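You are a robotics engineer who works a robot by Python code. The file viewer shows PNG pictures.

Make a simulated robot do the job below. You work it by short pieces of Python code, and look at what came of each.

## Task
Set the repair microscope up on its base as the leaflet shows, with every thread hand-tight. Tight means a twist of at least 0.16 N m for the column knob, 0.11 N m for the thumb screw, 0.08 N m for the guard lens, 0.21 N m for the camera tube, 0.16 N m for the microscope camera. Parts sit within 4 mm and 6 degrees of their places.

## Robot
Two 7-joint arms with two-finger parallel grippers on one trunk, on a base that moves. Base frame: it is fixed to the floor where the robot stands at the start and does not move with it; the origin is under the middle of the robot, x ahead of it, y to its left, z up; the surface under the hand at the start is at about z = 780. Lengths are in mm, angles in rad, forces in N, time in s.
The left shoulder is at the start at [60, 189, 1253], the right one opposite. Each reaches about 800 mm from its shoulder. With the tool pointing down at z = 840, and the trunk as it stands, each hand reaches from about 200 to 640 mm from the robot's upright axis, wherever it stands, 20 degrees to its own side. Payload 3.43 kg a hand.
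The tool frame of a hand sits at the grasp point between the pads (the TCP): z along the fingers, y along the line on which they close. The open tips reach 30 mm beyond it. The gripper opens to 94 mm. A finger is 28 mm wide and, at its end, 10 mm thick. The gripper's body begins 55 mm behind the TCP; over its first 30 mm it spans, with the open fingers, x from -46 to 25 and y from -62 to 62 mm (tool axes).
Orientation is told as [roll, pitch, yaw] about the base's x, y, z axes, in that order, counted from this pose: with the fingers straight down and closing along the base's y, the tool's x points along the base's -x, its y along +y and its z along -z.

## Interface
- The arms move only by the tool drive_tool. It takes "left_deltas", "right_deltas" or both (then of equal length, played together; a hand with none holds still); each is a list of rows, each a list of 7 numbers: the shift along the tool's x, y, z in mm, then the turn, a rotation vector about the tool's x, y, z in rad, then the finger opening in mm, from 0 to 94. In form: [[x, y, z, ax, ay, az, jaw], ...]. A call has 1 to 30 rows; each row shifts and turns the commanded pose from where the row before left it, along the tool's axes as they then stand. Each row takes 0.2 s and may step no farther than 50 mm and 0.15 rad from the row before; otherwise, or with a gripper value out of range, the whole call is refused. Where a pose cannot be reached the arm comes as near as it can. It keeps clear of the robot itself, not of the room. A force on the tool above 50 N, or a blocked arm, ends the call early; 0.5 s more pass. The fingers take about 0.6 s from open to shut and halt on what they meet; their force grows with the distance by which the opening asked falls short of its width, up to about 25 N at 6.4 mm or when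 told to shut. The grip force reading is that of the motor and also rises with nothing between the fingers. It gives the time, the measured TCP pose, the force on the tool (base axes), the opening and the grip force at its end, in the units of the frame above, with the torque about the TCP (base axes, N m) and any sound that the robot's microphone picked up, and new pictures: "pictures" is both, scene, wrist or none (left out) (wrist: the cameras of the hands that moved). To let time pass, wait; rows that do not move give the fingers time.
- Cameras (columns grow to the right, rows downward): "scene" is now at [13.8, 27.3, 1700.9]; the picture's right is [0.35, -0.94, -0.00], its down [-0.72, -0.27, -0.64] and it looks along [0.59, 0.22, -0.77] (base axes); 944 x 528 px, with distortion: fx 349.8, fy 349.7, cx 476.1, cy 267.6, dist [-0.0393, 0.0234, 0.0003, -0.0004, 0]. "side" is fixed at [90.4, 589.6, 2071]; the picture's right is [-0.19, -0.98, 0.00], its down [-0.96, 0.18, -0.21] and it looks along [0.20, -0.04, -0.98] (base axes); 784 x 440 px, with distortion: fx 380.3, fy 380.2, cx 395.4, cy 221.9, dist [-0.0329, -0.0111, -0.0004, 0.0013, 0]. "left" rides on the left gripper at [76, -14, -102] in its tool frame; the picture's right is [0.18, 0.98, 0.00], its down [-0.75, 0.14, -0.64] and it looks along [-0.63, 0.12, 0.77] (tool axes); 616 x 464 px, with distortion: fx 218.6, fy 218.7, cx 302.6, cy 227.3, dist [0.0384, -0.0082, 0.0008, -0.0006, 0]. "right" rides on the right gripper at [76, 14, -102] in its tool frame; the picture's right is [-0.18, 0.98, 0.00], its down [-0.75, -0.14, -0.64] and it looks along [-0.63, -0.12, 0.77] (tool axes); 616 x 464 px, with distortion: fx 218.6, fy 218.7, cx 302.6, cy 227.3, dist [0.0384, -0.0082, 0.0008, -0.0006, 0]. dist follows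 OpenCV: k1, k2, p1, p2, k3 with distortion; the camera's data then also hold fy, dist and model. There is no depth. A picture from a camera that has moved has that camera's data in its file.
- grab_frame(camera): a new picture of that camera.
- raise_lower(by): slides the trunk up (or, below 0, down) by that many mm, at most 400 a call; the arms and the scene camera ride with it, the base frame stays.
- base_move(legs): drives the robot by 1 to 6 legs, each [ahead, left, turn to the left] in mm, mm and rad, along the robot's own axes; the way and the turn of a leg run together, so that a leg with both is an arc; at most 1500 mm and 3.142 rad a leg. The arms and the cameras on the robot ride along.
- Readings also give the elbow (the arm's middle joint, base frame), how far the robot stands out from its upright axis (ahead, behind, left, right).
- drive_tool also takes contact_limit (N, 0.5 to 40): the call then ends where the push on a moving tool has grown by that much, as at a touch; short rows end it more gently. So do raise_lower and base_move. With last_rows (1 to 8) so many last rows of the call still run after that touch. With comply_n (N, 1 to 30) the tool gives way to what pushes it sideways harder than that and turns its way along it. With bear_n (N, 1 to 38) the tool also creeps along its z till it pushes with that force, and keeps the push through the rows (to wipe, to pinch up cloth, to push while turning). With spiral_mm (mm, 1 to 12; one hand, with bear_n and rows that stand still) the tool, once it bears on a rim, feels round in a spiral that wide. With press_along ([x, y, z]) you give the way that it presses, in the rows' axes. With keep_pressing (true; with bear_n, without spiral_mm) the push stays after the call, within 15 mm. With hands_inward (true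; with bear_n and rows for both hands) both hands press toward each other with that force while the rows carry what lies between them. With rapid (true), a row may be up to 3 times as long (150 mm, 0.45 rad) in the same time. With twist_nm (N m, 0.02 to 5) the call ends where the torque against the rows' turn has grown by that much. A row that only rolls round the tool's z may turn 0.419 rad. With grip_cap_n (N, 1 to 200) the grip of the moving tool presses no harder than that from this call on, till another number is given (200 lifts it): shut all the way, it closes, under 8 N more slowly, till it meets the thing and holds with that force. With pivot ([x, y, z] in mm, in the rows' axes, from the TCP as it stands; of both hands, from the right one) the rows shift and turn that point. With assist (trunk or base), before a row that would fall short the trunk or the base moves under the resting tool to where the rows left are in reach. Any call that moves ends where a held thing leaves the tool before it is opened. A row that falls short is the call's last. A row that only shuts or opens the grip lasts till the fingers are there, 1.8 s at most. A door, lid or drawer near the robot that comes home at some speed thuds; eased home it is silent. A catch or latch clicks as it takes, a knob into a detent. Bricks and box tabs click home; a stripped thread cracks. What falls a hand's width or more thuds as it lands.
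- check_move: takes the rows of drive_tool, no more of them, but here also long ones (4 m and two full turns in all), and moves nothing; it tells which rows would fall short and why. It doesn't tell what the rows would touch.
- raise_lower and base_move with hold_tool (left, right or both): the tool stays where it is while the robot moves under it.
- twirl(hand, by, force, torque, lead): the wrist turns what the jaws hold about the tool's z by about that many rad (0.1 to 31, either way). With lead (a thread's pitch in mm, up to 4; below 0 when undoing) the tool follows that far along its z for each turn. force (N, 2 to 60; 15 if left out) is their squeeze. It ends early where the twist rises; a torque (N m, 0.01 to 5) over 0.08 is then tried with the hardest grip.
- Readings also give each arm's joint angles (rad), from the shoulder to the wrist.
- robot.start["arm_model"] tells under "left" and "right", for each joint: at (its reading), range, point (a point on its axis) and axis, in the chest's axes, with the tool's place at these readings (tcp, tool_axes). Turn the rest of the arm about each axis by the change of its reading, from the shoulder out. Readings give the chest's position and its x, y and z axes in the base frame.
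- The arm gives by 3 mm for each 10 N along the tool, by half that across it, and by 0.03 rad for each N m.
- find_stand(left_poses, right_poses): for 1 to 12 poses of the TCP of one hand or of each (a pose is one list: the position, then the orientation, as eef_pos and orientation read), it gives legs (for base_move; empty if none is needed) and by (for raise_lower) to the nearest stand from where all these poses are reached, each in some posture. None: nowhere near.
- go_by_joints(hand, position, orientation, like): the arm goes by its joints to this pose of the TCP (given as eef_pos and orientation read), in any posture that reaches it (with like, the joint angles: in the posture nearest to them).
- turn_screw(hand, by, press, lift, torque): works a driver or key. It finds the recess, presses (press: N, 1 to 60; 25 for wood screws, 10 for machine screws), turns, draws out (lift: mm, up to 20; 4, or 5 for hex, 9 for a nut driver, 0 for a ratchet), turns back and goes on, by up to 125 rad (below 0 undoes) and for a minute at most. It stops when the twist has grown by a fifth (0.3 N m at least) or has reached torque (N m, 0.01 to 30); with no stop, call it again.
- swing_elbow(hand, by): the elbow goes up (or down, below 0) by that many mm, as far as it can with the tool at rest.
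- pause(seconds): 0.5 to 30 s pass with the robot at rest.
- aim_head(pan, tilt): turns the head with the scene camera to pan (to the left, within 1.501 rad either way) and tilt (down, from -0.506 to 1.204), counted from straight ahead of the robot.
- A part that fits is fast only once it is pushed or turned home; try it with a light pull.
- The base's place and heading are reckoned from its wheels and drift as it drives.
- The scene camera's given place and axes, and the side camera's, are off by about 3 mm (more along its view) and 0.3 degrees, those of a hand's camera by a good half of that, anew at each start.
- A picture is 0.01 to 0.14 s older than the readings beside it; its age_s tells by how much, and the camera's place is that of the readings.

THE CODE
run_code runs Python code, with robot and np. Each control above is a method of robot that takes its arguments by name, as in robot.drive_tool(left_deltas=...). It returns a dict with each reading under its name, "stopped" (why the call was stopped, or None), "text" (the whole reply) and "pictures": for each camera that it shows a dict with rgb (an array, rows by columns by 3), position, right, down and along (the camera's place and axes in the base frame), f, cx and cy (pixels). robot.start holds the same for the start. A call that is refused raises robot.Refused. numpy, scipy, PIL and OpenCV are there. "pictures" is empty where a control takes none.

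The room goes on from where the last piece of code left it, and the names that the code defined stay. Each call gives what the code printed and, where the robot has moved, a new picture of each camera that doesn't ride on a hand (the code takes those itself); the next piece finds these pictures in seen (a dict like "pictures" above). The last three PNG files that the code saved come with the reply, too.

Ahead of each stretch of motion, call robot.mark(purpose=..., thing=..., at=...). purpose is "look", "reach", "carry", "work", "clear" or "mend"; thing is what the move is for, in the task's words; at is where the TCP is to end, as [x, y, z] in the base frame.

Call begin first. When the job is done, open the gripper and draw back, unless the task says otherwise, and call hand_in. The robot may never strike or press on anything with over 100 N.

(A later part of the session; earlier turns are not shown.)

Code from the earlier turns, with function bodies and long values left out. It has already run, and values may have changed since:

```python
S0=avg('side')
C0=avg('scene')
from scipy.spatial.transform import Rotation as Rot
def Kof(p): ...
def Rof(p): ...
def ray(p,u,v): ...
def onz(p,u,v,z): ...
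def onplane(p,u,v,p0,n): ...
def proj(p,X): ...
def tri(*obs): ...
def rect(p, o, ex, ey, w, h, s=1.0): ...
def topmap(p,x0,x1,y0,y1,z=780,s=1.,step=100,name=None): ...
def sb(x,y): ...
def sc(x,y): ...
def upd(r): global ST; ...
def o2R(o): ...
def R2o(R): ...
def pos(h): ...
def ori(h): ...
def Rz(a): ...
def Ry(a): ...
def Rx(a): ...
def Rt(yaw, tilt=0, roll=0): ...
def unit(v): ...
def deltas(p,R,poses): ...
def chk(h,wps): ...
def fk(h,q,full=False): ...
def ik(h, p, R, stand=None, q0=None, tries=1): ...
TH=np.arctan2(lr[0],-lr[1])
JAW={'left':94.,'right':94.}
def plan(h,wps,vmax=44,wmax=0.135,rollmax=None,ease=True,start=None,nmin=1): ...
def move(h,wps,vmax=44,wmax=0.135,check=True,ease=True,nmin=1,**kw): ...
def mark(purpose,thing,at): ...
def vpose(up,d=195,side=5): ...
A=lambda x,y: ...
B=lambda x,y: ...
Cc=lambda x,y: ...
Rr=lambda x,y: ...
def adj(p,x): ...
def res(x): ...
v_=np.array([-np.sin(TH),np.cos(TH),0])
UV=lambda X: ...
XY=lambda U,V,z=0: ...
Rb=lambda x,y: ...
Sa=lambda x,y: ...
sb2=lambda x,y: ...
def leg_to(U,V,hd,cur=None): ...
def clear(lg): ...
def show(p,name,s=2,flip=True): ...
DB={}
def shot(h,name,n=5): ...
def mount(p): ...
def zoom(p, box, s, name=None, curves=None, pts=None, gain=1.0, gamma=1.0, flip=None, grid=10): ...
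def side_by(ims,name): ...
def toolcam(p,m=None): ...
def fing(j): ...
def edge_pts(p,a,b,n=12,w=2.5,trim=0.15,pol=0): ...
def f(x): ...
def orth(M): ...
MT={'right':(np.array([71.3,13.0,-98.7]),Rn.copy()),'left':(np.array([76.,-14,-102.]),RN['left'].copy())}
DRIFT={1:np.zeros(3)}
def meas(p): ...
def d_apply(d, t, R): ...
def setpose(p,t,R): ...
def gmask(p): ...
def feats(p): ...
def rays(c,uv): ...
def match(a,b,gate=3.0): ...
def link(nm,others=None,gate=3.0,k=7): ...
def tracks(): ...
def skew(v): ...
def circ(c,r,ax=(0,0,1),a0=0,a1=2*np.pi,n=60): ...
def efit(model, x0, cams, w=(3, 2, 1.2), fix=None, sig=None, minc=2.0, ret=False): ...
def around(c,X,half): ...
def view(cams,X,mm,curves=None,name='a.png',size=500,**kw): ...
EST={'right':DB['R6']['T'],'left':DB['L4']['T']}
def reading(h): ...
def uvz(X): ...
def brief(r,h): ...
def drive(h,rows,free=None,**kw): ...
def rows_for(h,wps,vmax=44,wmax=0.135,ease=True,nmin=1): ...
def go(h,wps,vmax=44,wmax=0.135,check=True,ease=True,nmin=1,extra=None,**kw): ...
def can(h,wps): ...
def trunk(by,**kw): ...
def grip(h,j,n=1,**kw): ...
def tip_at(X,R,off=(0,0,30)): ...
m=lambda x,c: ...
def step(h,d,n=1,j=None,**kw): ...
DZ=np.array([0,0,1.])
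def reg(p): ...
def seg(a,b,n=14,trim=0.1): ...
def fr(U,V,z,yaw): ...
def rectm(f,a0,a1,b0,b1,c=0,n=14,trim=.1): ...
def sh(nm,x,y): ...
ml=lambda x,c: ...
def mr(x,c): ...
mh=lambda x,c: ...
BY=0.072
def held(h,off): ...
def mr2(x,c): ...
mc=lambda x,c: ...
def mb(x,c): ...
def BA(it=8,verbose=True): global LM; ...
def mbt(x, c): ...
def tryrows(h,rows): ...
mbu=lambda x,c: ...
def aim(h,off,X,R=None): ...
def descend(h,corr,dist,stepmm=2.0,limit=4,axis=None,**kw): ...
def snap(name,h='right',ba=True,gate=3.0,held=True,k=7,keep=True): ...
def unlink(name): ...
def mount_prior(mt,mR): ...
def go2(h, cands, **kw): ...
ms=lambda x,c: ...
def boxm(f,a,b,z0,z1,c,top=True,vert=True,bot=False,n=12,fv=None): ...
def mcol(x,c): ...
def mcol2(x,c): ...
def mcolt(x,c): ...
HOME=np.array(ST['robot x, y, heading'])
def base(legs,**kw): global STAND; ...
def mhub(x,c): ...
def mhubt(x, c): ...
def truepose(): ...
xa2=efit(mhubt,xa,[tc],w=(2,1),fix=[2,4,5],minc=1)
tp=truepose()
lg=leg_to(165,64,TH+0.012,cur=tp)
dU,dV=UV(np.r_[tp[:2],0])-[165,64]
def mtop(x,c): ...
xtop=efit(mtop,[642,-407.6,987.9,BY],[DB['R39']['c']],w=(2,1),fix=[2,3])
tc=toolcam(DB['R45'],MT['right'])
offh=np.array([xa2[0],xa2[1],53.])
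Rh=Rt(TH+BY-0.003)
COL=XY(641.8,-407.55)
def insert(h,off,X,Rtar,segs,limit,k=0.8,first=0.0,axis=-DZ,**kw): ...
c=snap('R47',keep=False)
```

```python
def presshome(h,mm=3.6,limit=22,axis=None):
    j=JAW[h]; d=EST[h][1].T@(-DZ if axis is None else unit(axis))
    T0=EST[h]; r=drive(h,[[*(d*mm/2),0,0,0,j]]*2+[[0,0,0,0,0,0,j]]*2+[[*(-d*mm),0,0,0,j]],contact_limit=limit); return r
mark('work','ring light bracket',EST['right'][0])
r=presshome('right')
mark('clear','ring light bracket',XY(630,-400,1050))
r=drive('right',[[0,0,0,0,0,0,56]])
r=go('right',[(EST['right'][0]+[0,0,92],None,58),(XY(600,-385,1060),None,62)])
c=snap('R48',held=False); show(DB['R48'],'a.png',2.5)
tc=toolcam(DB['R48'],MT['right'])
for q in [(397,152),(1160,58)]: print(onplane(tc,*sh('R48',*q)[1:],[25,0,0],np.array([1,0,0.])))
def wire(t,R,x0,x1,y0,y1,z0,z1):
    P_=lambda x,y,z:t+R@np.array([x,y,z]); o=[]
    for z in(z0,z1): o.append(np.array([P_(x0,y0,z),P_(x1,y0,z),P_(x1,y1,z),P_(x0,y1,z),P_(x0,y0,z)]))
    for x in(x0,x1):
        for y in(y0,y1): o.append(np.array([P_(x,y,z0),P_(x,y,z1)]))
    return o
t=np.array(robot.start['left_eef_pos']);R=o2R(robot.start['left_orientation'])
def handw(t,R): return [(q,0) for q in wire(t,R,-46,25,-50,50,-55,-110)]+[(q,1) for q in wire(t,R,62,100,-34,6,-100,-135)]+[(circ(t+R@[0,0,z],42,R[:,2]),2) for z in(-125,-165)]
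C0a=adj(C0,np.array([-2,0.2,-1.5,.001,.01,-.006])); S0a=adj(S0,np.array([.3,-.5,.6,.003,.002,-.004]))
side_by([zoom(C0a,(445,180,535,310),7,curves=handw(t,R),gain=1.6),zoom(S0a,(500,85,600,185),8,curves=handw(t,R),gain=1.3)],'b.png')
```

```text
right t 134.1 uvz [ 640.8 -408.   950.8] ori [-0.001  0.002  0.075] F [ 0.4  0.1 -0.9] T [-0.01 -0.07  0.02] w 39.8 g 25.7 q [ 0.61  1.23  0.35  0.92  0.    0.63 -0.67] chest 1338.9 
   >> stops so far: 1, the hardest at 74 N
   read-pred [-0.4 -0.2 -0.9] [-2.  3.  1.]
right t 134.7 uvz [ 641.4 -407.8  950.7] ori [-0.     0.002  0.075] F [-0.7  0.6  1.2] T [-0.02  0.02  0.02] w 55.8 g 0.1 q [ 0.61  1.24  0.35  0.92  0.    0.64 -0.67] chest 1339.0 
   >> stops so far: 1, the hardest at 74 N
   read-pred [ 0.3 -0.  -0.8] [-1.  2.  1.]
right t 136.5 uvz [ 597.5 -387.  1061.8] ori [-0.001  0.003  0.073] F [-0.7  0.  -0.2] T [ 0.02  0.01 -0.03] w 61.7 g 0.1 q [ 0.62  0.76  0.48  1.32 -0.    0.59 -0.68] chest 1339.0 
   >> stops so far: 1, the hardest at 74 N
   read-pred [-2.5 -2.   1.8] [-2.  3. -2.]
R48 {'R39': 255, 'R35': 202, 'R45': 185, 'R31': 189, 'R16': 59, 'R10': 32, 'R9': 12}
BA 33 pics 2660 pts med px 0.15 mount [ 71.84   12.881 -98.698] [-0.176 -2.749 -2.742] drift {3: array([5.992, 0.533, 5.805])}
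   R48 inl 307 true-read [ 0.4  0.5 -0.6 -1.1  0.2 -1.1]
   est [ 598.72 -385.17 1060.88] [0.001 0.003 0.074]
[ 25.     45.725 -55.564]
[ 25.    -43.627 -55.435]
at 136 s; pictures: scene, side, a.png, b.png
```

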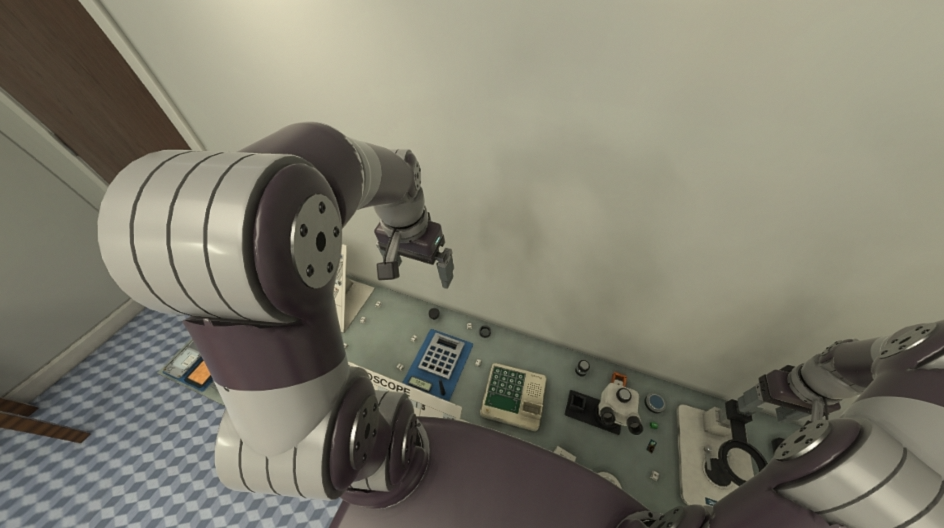

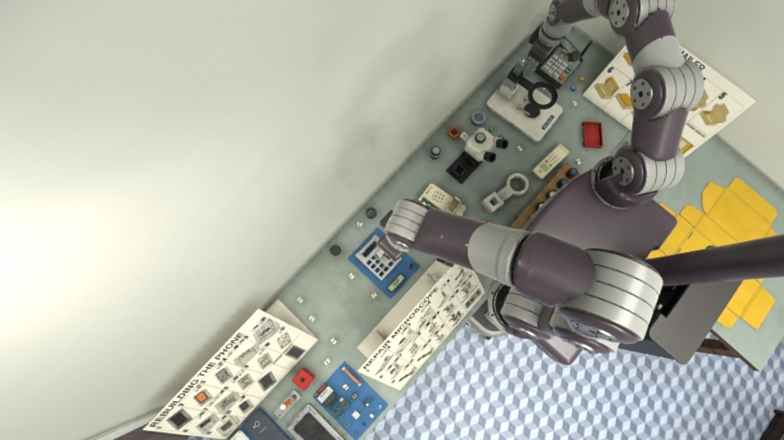

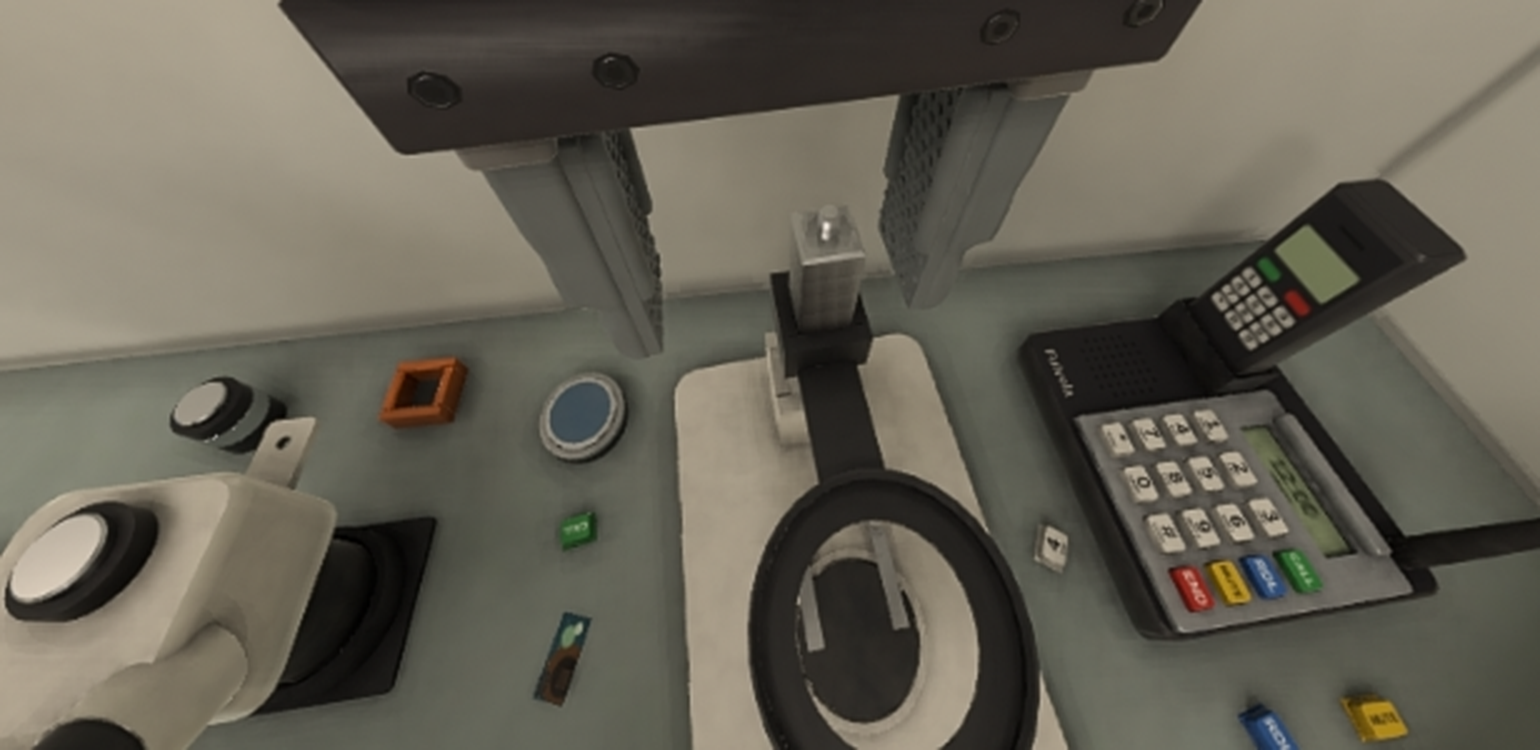

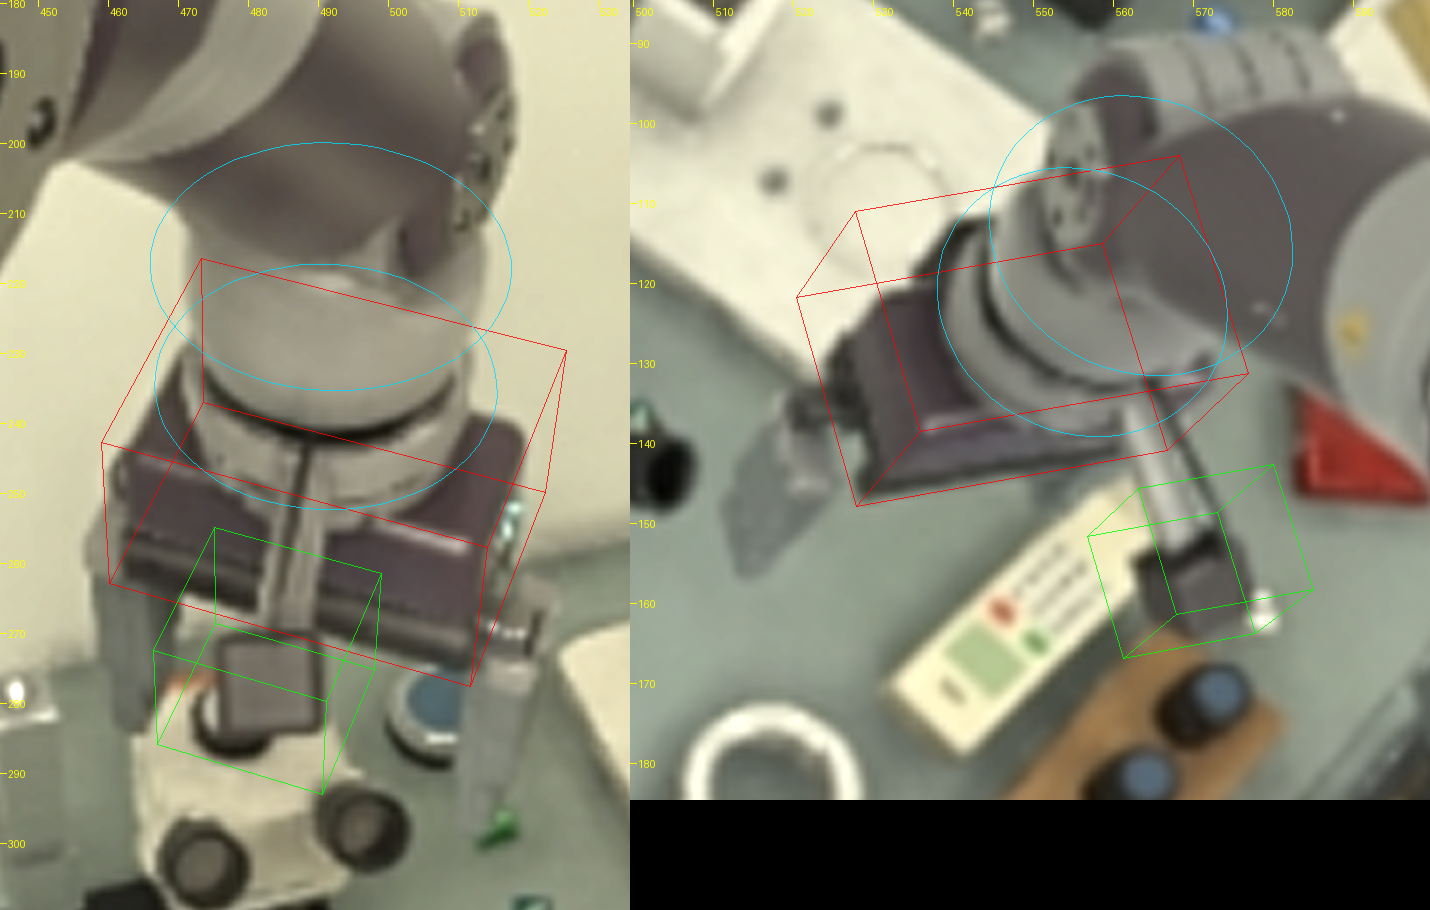

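```python
def T_(*a):
    X,e=tri(*[sh(*q) for q in a]); print(np.round(uvz(X),1),e); return X
print('spacer')
for q in [[('R48',403,362),('R31',274,318),('R6',1207,181),('R39',352,403)],[('R48',456,357),('R31',346,313),('R6',1272,174),('R39',415,397)],[('R48',440,403),('R31',321,379),('R6',1322,226),('R39',404,456)],[('R48',381,409),('R31',240,385),('R6',1255,232),('R39',332,462)]]: T_(*q)
print('tab hole'); TAB=T_(('R48',283,442),('R31',59,407),('R39',215,502),('R45',244,531),('R5',1306,301),('R6',1451,206))
T_(('R48',318,419),('R31',112,376),('R39',252,476),('R5',1306,277),('R6',1448,179))
T_(('R48',270,421),('R31',56,379),('R39',200,480),('R5',1266,285),('R6',1398,187))
print('guard'); GUARD=T_(('R48',579,412),('R31',497,376),('R39',545,460),('R16',407,431),('R10',303,348))
print('ctube'); CT=T_(('R48',197,402),('R39',139,454),('R6',1086,215),('R5',1031,292))
msp=lambda x,c:rectm(fr(*x[:4]),-x[4],x[4],-x[4],x[4])+rectm(fr(*x[:4]),-x[5],x[5],-x[5],x[5])
cs=[DB[n]['c'] for n in('R48','R31','R6','R39','R16')]
view(cs[:3],XY(680,-155,795),35,size=500,gain=1.4)
view([DB['R7']['c'],DB['R29']['c']],XY(735,103,777),35,name='b.png',size=600,gain=1.4,curves=[np.array([XY(U,0,777),XY(U,200,777)]) for U in(725,735,745)])
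for nm,q in [('R16',[(1078,92),(1130,20)]),('R9',[(1190,55),(1215,20)]),('R48',[(1385,170),(1530,58)]),('R45',[(1300,275),(1535,88)]),('R39',[(1365,220),(1535,85)])]:
    o,d=ray(*sh(nm,*q[1])); print(nm,UV(o),UV(d)/np.linalg.norm(UV(d)))
```

```text
spacer
[ 697.7 -139.9  797.8] [2.07, 0.29, 0.22, 1.94]
[ 696.7 -175.3  797.4] [0.38, 0.04, 0.33, 0.4]
[ 664.1 -175.8  795.5] [3.95, 2.1, 0.1, 2.68]
[ 664.7 -139.7  798. ] [2.56, 2.09, 0.65, 1.15]
tab hole
[ 631.8 -139.7  861.9] [0.03, 0.23, 0.34, 0.25, 0.07, 0.38]
[ 642.1 -150.3  861.1] [0.83, 0.33, 0.38, 0.7, 0.35]
[ 642.5 -129.3  862. ] [0.62, 1.56, 1.1, 0.67, 0.79]
guard
[ 651.  -262.2  797.7] [0.18, 0.77, 1.38, 2.22, 1.33]
ctube
[674.5 -49.2 821.2] [1.06, 1.67, 0.48, 0.74]
R16 [ 459.239 -378.627] [ 0.428 -0.904]
R9 [ 397.237 -353.172] [ 0.336 -0.942]
R48 [ 526.418 -377.703] [ 0.429 -0.903]
R45 [ 555.234 -405.614] [ 0.417 -0.909]
R39 [ 550.287 -394.477] [ 0.409 -0.912]
at 136 s; pictures: a.png, b.png
```

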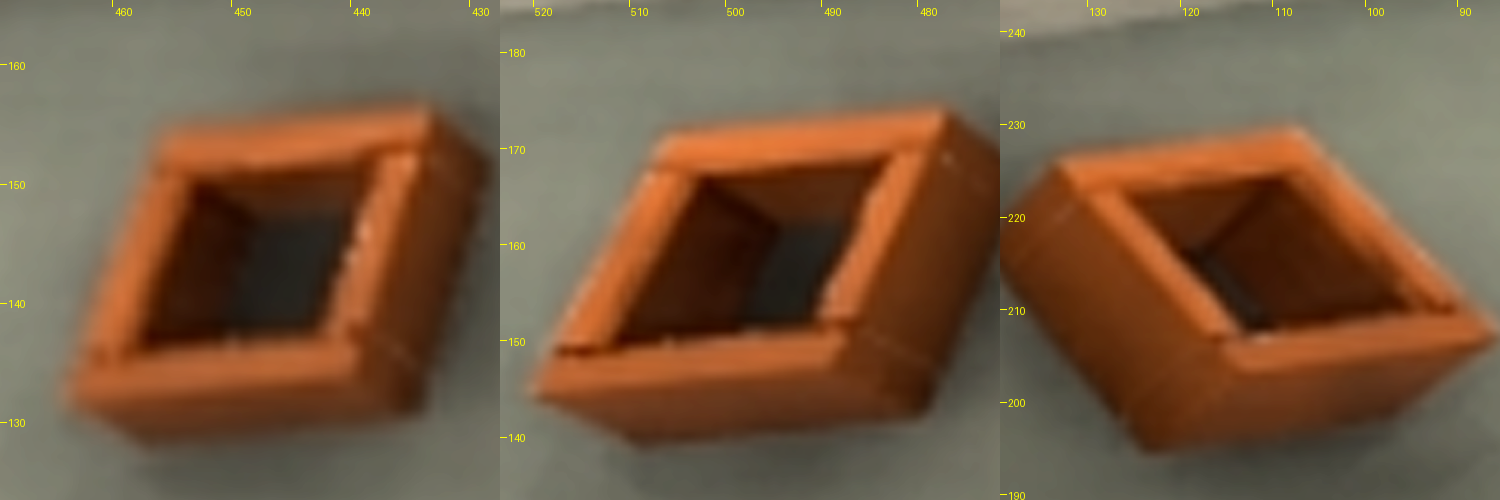

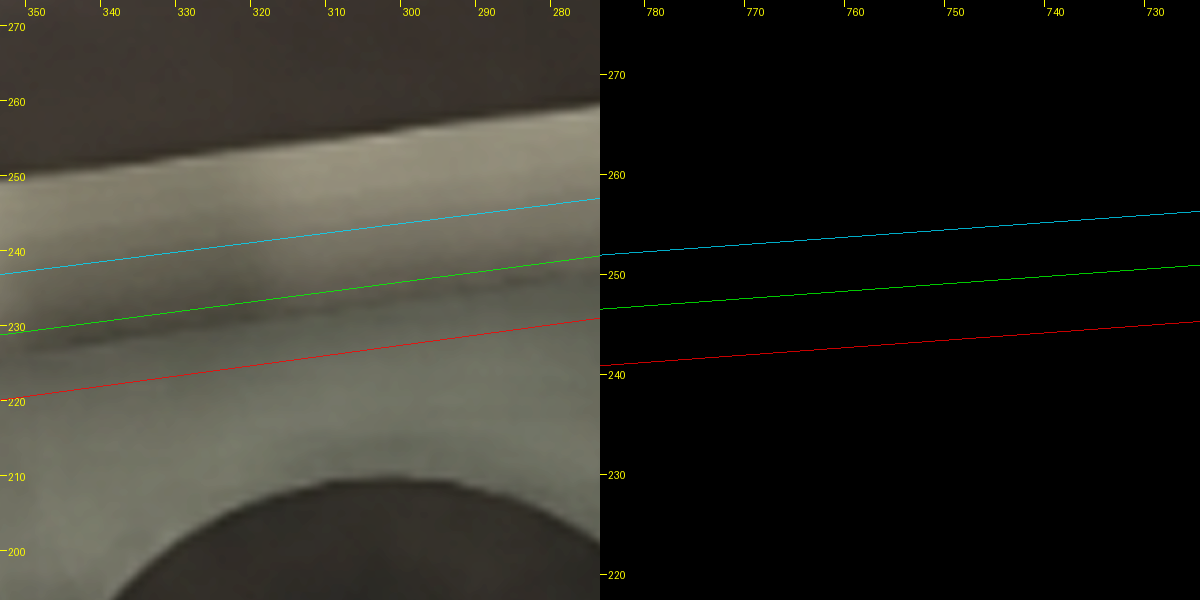

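```python
def dr0(p):
    q=dict(p); t,R=d_apply(DRIFT[0],np.array(p['position']),Rof(p).T); q['position']=t; q['right'],q['down'],q['along']=R.T; return q
A_=np.zeros((2,2));b_=np.zeros(2)
obs=[(dr0(C0a),740,53),(dr0(C0a),690,150),sh('R48',1530,58),sh('R45',1535,88),sh('R39',1535,85)]
for ob in obs:
    o,d=ray(*ob); o=UV(o); d=unit(UV(d)); M=np.eye(2)-np.outer(d,d); A_+=M;b_+=M@o; print(o,d)
print('corner',np.linalg.solve(A_,b_))
cs=[DB[n]['c'] for n in('R48','R31','R6','R39','R16','R45')]
xsp=efit(msp,[680.5,-157.5,797.3,-0.01,18,12.4],cs,w=(2,1.3,1))
view(cs[:3],XY(680,-155,795),35,lambda c:msp(xsp,c),size=500,gain=1.4)
Rsp=Rot.from_rotvec(-0.04*v_).as_matrix()@Rt(TH+np.pi/2+xsp[3],0.3); print(UV(Rsp[:,2]),Rsp[2,2])
psp=tip_at(XY(xsp[0],xsp[1]+2,787.5),Rsp); print(uvz(psp))
can('right',[(XY(640,-270,1000),Rt(TH+1.0,0.2)),(psp+XY(-8,-45,70),Rsp),(psp,Rsp)])
```

```text
[28.01  14.909] [ 0.64  -0.768]
[28.01  14.909] [ 0.638 -0.77 ]
[ 526.418 -377.703] [ 0.429 -0.903]
[ 555.234 -405.614] [ 0.417 -0.909]
[ 550.287 -394.477] [ 0.409 -0.912]
corner [ 764.631 -871.104]
   fit [ 679.302 -156.695  795.843   -0.019   17.967   12.271] n 655 med 0.22
[0.044 0.295] -0.9543443260388548
[ 677.985 -163.559  816.13 ]
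every row is in reach
at 136 s; pictures: scene, side, a.png
```

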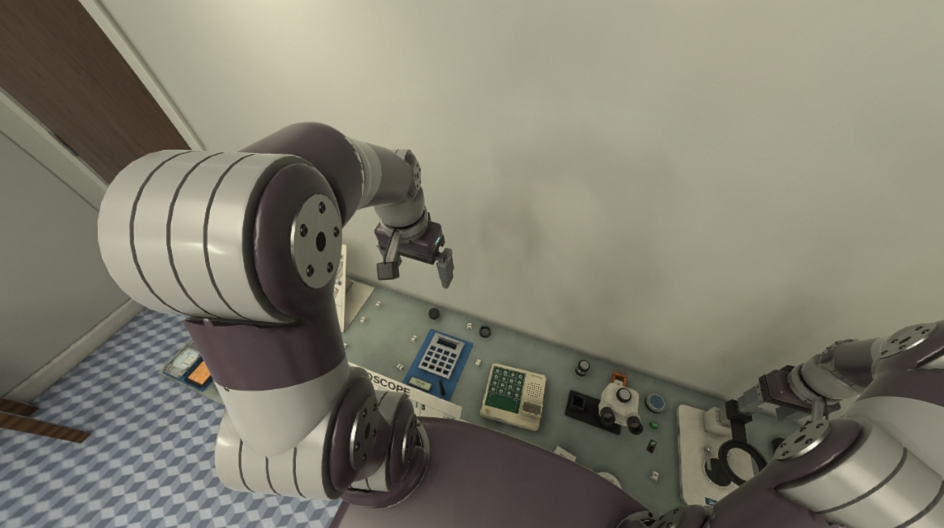

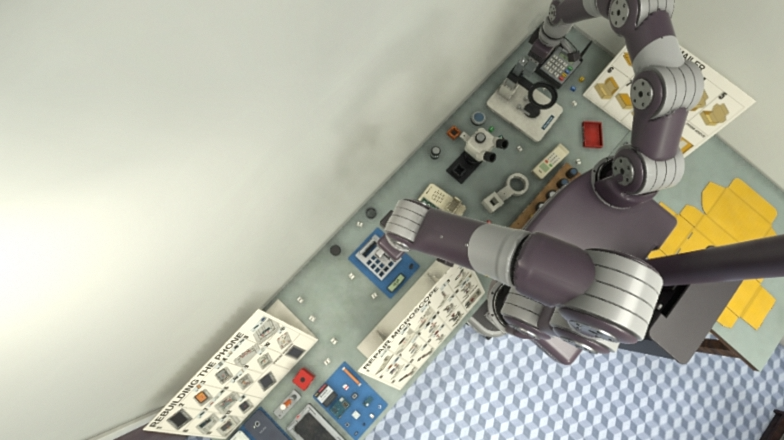

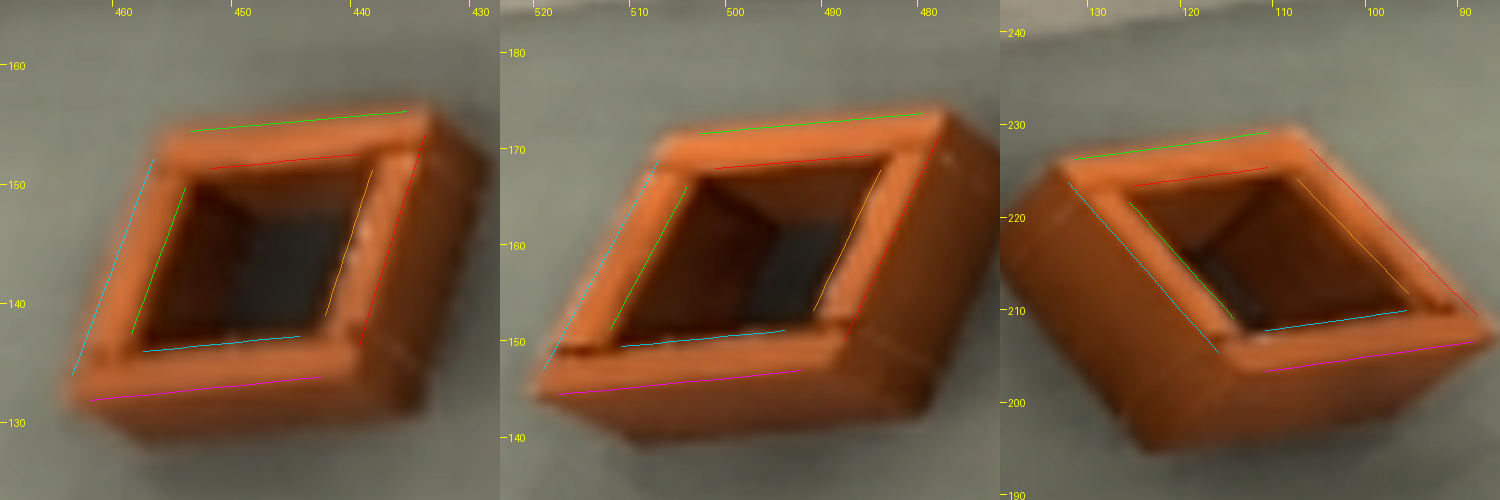

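```python
Rsp=Rt(TH+np.pi/2+xsp[3],0.3); psp=tip_at(XY(xsp[0],xsp[1]+2,787.5),Rsp)
mark('reach','orange spacer',psp)
r=go2('right',[[(XY(640,-275,1015),Rt(TH+0.95,0.18),54),(psp-Rsp[:,2]*110,Rt(TH+1.45,0.29),52),(psp-Rsp[:,2]*42,Rsp,52)]],wmax=0.14)
c=snap('R49',held=False,k=10)
xsp=efit(msp,xsp,cs+[c,c,c],w=(2,1.3,1))
show(DB['R49'],'a.png',2.5); view([c],XY(*xsp[:3]),40,lambda c:msp(xsp,c),name='b.png',size=600,gain=1.3)
```

```text
right t 140.0 uvz [ 680.7 -176.6  854.9] ori [ 0.    -0.3    1.554] F [-0.3 -0.6  0.3] T [-0.01 -0.02 -0.01] w 52.8 g 0.1 q [ 0.25  1.47  0.46  0.68  0.49  0.66 -2.2 ] chest 1339.1 
   >> stops so far: 1, the hardest at 74 N
   read-pred [ 1.8 -0.6 -1.4] [-0.  0.  2.]
R49 {'R33': 0, 'R29': 2, 'R31': 7, 'R11': 0, 'R13': 0, 'R15': 0, 'R21': 0, 'R24': 0, 'R26': 2, 'R32': 0}
BA 34 pics 2662 pts med px 0.15 mount [ 71.917  12.834 -98.859] [-0.601 -2.437 -2.91 ] drift {3: array([6.561, 0.393, 5.571])}
   R49 inl 6 true-read [ 0.4 -0.6 -0.3  0.6  0.5 -1.1]
   est [ 680.68 -176.66  854.86] [-0.001 -0.3    1.554]
   fit [ 678.232 -157.77   797.568   -0.01    17.749   11.889] n 948 med 0.28
at 140 s; pictures: scene, side, a.png, b.png
```

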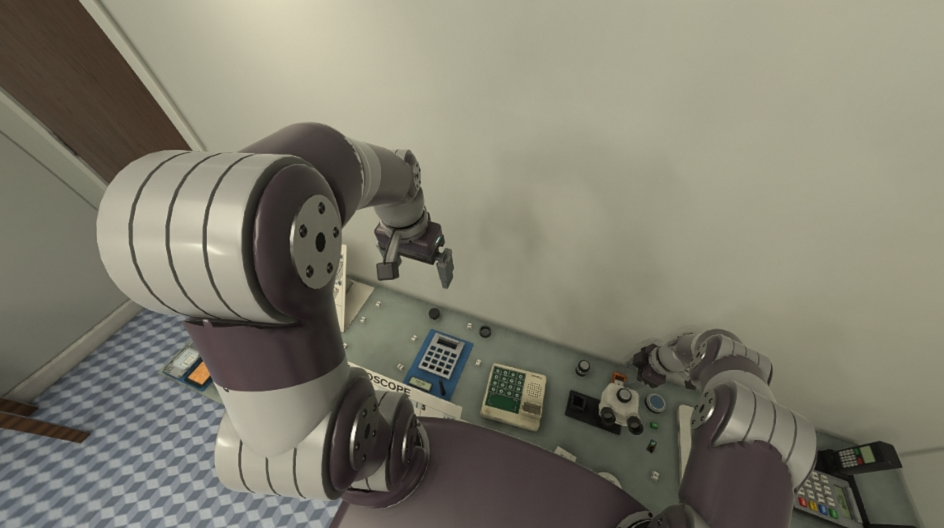

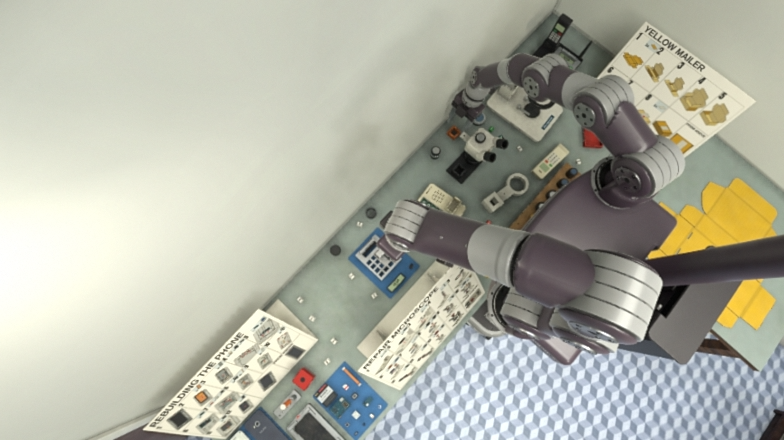

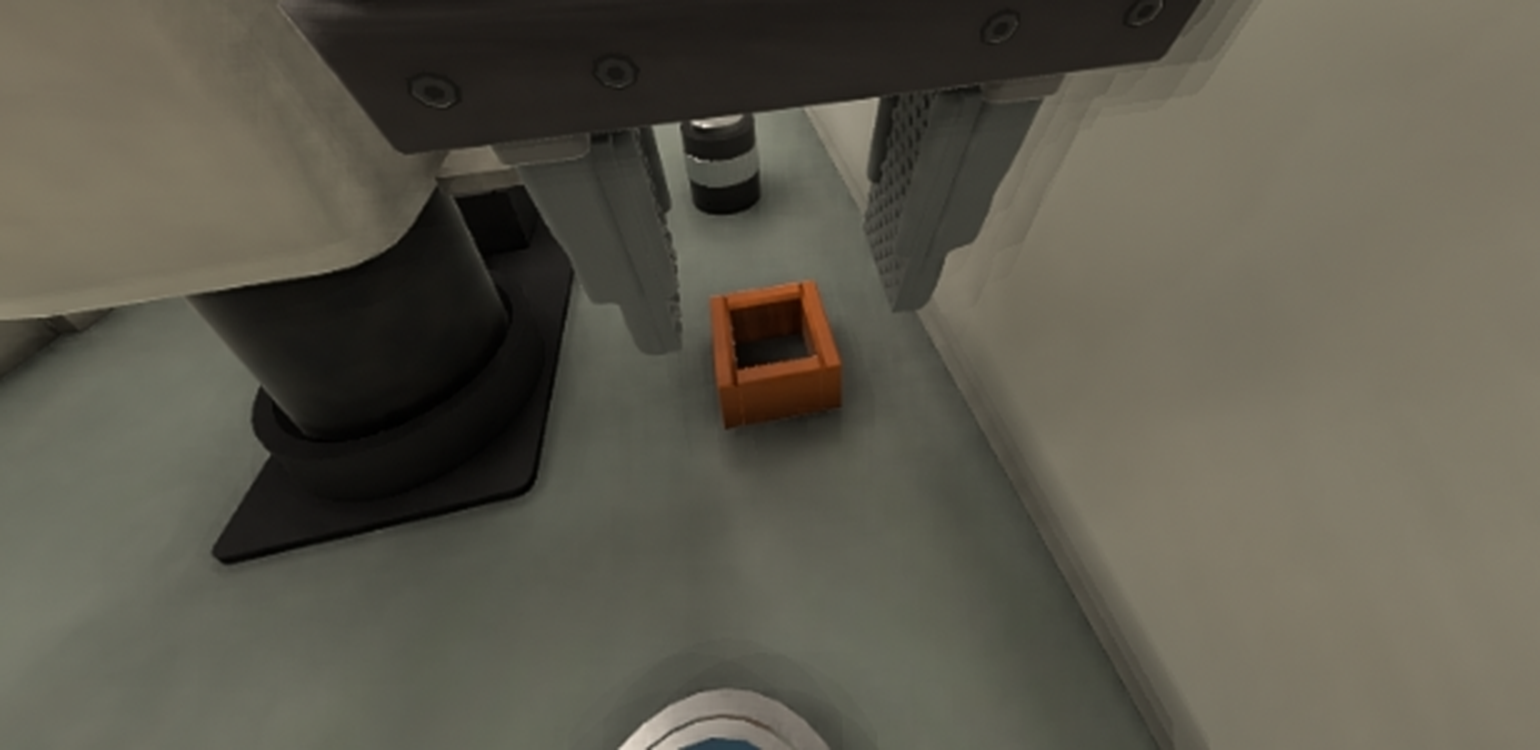

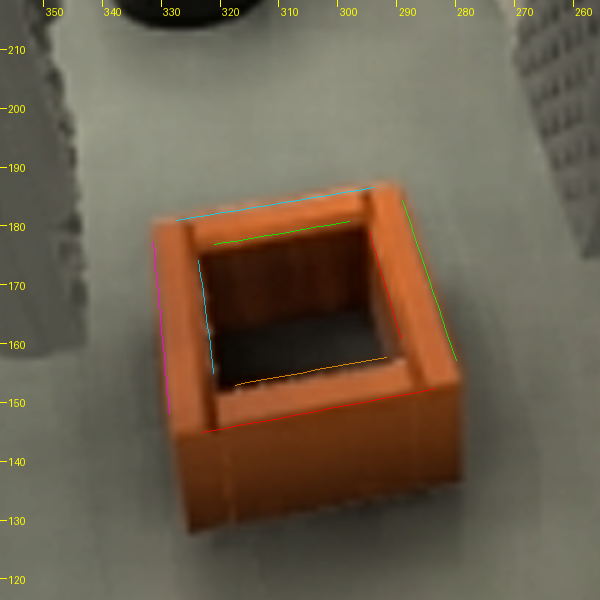

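```python
unlink('R49')
def msp1(x,c):
    f=fr(*x[:4]); return rectm(f,-18,18,-18,18)+[seg(f(-18,-18,-x[4]),f(18,-18,-x[4])),seg(f(-18,-18,0),f(-18,-18,-x[4])),seg(f(18,-18,0),f(18,-18,-x[4]))]
x1=efit(msp1,[*xsp[:4],20],[c],w=(1.5,1),sig=[9,9,1.0,.1,2])
Rsp=Rt(TH+np.pi/2+x1[3],0.3); psp=tip_at(XY(x1[0],x1[1]+2,x1[2]-9.5),Rsp)
t,R=EST['right']; ax=Rsp[:,2]; d=np.dot(psp-t,ax); print(uvz(psp),d)
JAW['right']=50
r=insert('right',[0,0,0],psp,Rsp,[(8,(d-4)/8)],3,first=4,axis=ax)
r=drive('right',[[0,0,0,0,0,0,40],[0,0,0,0,0,0,22]])
c=snap('R50',ba=False)
def mspt(x,c):
    Rm=Rz(x[3])@Ry(0.3+x[4]); f=lambda a,b,z=0:np.array(x[:3])+Rm@np.array([a,b,z])
    o=rectm(f,-18,18,-18,18); return [o[1],o[3],seg(f(18,18,20),f(18,-18,20)),seg(f(18,18,2),f(18,18,20)),seg(f(18,-18,2),f(18,-18,20)),seg(f(18,18),f(8,18),6),seg(f(18,-18),f(8,-18),6)]
t,R=EST['right']; x0=R.T@(XY(*x1[:3])-t); print(x0, R.T@(-DZ), Ry(0.3)@[0,0,1])
tc=toolcam(DB['R50'],MT['right'])
xa=efit(mspt,[*x0,0,0],[tc],w=(2.5,1.5,1),sig=[3,3,.7,.03,.02])
zoom(tc,(245,135,355,235),8,'a.png',curves=mspt(xa,0),gain=1.3)
```

```text
fit [ 678.365 -155.214  795.213   -0.012   19.936] n 102 med 0.11
[ 678.255 -162.079  814.373] 42.982770707339256
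   corr [-2.586  1.884  0.573] [-0.     0.001  0.004]
right t 142.2 uvz [ 678.5 -161.8  815.2] ori [ 0.002 -0.3    1.553] F [ 0.8 -0.3 -0.5] T [0.02 0.02 0.  ] w 49.9 g 0.0 q [ 0.22  1.67  0.36  0.56  0.48  0.67 -2.16] chest 1339.1 
   >> stops so far: 1, the hardest at 74 N
   read-pred [-0.2  0.7  0.9] [ 0.  2. -4.]
right t 143.2 uvz [ 679.5 -162.   813.8] ori [ 0.002 -0.299  1.552] F [ 0.3 -0.5  0.8] T [ 0.01 -0.01  0.  ] w 35.0 g 25.3 q [ 0.22  1.67  0.35  0.55  0.48  0.68 -2.15] chest 1339.1 
   >> stops so far: 1, the hardest at 74 N
   read-pred [ 0.8  0.3 -0.7] [-1.  1. -4.]
   est [ 678.91 -162.21  814.32] [ 0.001 -0.3    1.556]
[-1.029  0.628 20.318] [ 0.295 -0.001  0.955] [0.296 0.    0.955]
   fit [-0.33   0.037 17.842  0.011  0.033] n 78 med 0.19
at 143 s; pictures: scene, side, a.png
```

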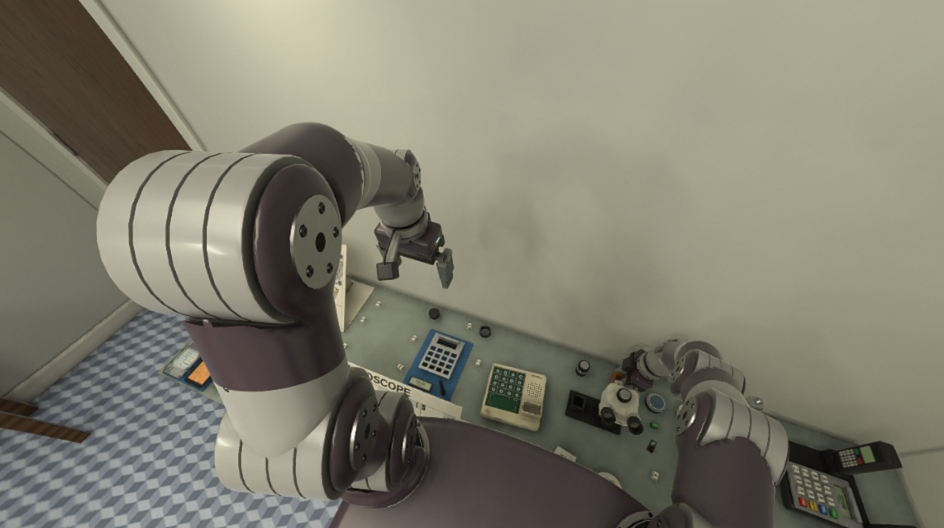

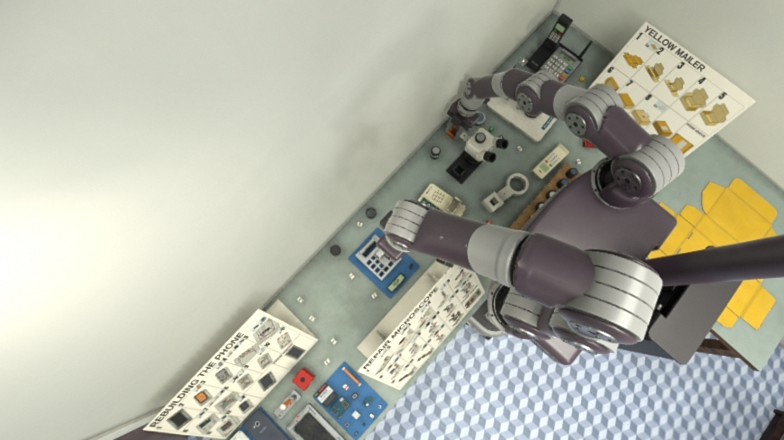

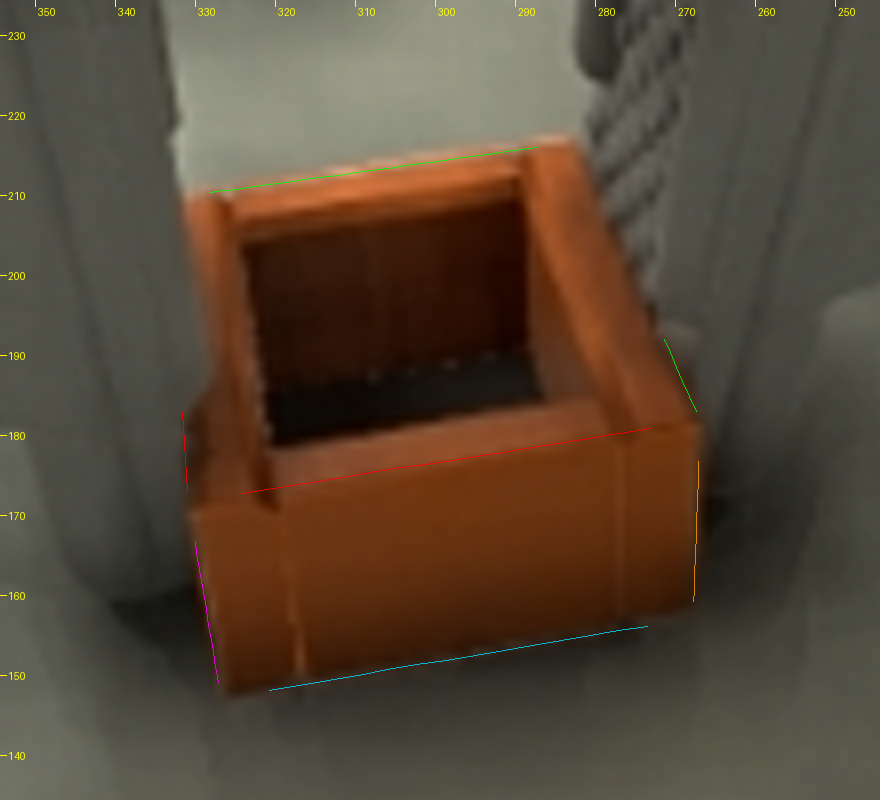

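```python
mark('carry','orange spacer',XY(636,-407.6,967))
t,R=EST['right']; Rq=Rt(TH+BY,0.3)
def offs(x): return np.array(x[:3])+Ry(0.3+x[4])@[0,0,20]
r=go2('right',[[(t+XY(0,-4,25),None),(t-R[:,2]*120,Rt(TH+1.45,0.3)),(XY(640,-290,1050),Rt(TH+0.7,0.3)),aim('right',offs(xa),COL+XY(-8,0,1022),Rq)]],wmax=0.14)
c=snap('R51')
tc=toolcam(DB['R51'],MT['right'])
def mspt(x,c):
    Rm=Rz(x[3])@Ry(0.3+x[4]); f=lambda a,b,z=0:np.array(x[:3])+Rm@np.array([a,b,z]); H=x[5]
    o=rectm(f,-18,18,-18,18); return [o[1],o[3],seg(f(18,18,H),f(18,-18,H)),seg(f(18,18,8),f(18,18,H)),seg(f(18,-18,8),f(18,-18,H)),seg(f(-12.4,10,H),f(-12.4,-10,H))]
xa=efit(mspt,[*xa[:4],0,20],[tc],w=(2,1.5,1),fix=[4],minc=1)
xb_=efit(mspt,xa,[tc],w=(1.5,1),fix=[5],minc=1)
zoom(tc,(245,115,355,235),8,'a.png',curves=mspt(xa,0),gain=1.3)
```

```text
right t 147.0 uvz [ 628.3 -407.4 1061.6] ori [ 0.003 -0.307  0.075] F [ 0.1  0.  -0.3] T [0. 0. 0.] w 35.0 g 24.4 q [ 0.71  0.72  0.57  1.29  0.57  0.4  -1.28] chest 1338.0 
   >> stops so far: 1, the hardest at 74 N
   read-pred [-0.6  0.6  2.7] [ 3. -7.  4.]
R51 {'R35': 103, 'R45': 87, 'R39': 102, 'R48': 108, 'R31': 78, 'R16': 13, 'R26': 36}
BA 34 pics 2712 pts med px 0.15 mount [ 71.859  12.887 -98.744] [-0.175 -2.713 -2.718] drift {3: array([5.618, 0.422, 5.886])}
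   R51 inl 159 true-read [-0.4  0.1 -0.4 -0.6  2.1  0.3]
   est [ 627.47 -406.88 1061.47] [ 0.005 -0.304  0.076]
   fit [-0.588 -0.109 18.497  0.005  0.    18.755] n 80 med 0.15
   fit [-0.609  0.034 18.405 -0.001  0.009 18.755] n 78 med 0.13
at 147 s; pictures: scene, side, a.png
```

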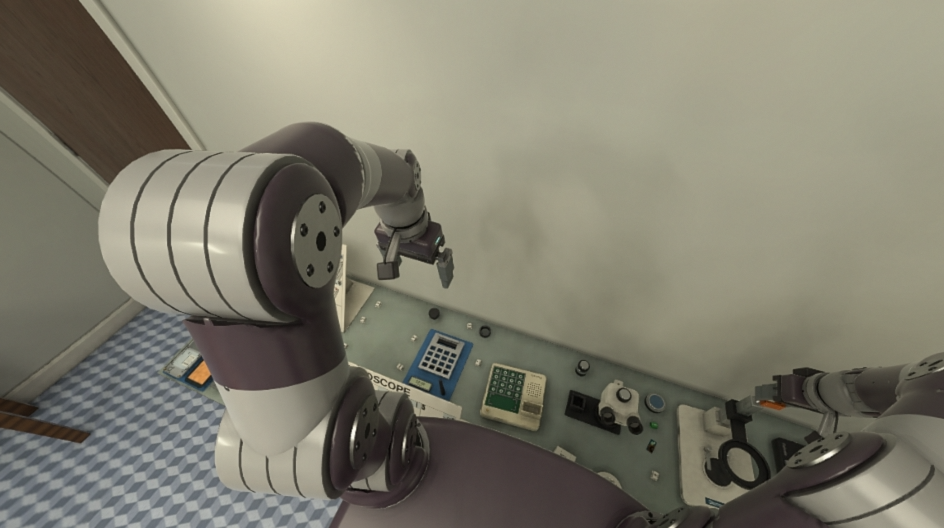

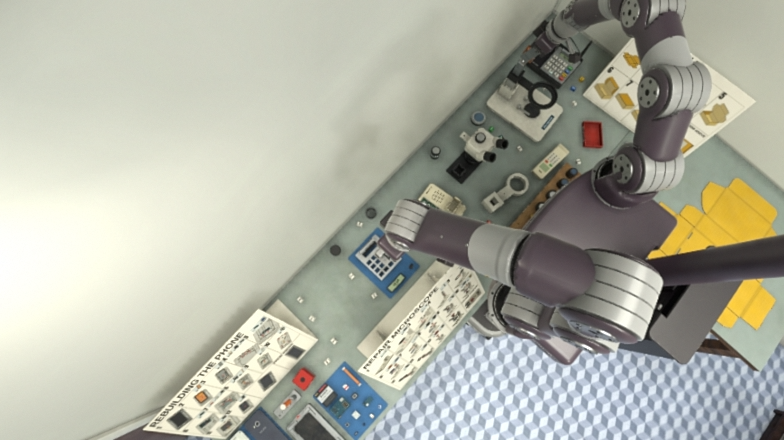

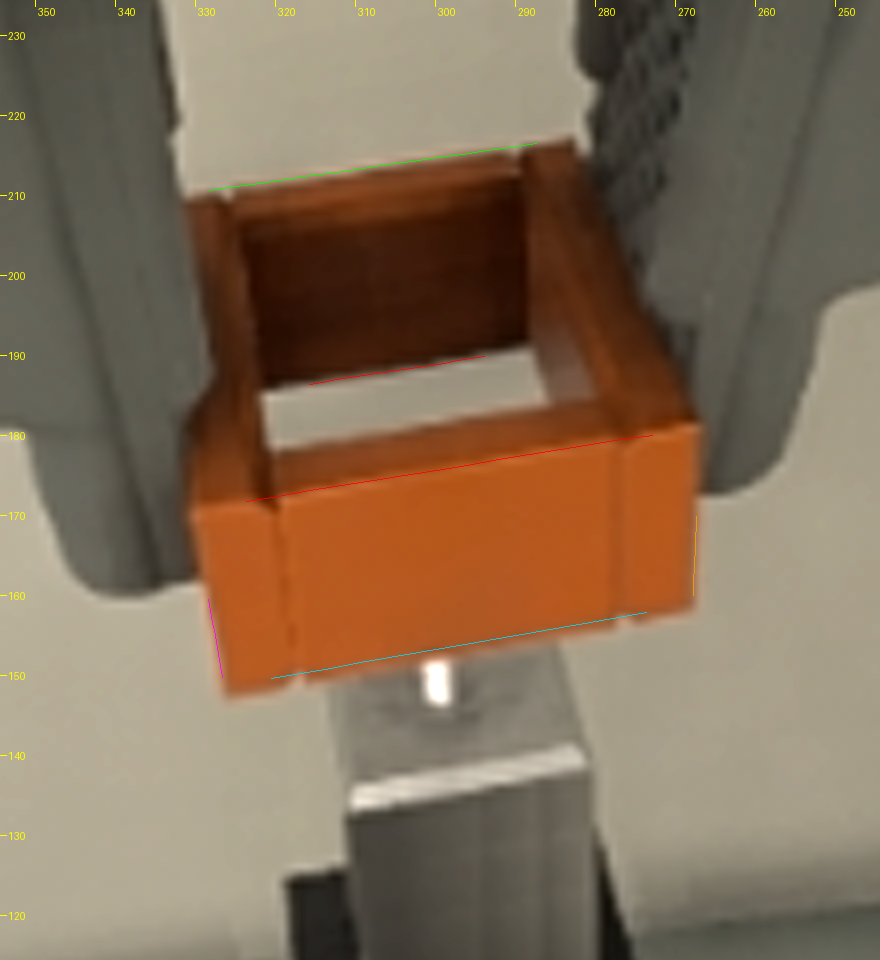

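```python
print(uvz(EST['right'][0]), xa, offs(xa), uvz(COL))
show(DB['R51'],'a.png',2.0)
```

```text
[ 627.469 -406.879 1061.472] [-0.588 -0.109 18.497  0.005  0.    18.755] [ 5.322 -0.109 37.604] [ 641.8  -407.55    0.  ]
at 147 s; pictures: a.png
```

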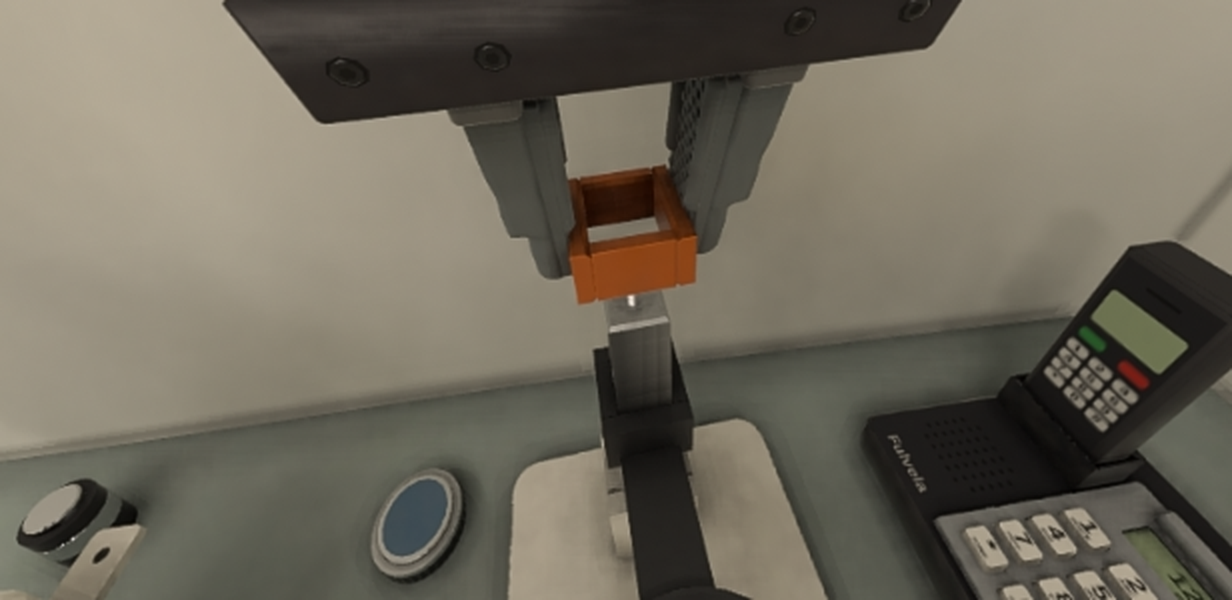

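```python
r=go('right',[(*aim('right',offs(xa),COL+[0,0,997],Rq),22)],vmax=20)
c=snap('R52'); print(uvz(held('right',offs(xa))))
fc=fr(641.8,-407.55,989.4,BY)
def sp_curves(c):
    t,R=EST['right']; f=lambda a,b,cc=0: t+R@(np.array(xa[:3])+Ry(0.3+xa[4])@Rz(xa[3])@np.array([a,b,cc]))
    return rectm(f,-18,18,-18,18,0,trim=0)+rectm(f,-18,18,-18,18,20,trim=0)+rectm(fc,-12,12,-12,12,0,trim=0)+[seg(fc(-12,12,0),fc(-12,12,-60)),seg(fc(-12,-12,0),fc(-12,-12,-60))]
view([c],COL+[0,0,990],45,sp_curves,size=800)
```

```text
right t 148.1 uvz [ 636.3 -407.6 1033.6] ori [-0.004 -0.303  0.071] F [-0.2  0.4 -0.9] T [-0.    0.03  0.  ] w 35.0 g 24.8 q [ 0.7   0.81  0.57  1.22  0.59  0.37 -1.29] chest 1338.0 
   >> stops so far: 1, the hardest at 74 N
   read-pred [ 0.6  0.2 -0.9] [-4. -3. -3.]
R52 {'R51': 128, 'R35': 69, 'R39': 67, 'R45': 61, 'R48': 83, 'R31': 82, 'R16': 14}
BA 35 pics 2758 pts med px 0.15 mount [ 71.855  12.888 -98.752] [-0.197 -2.697 -2.67 ] drift {3: array([5.526, 0.19 , 5.978])}
   R52 inl 151 true-read [-0.2 -0.4 -0.2 -0.5  1.5  0.7]
   est [ 636.24 -408.47 1033.04] [-0.003 -0.303  0.07 ]
[ 642.37  -408.254  995.561]
at 148 s; pictures: scene, side, a.png
```

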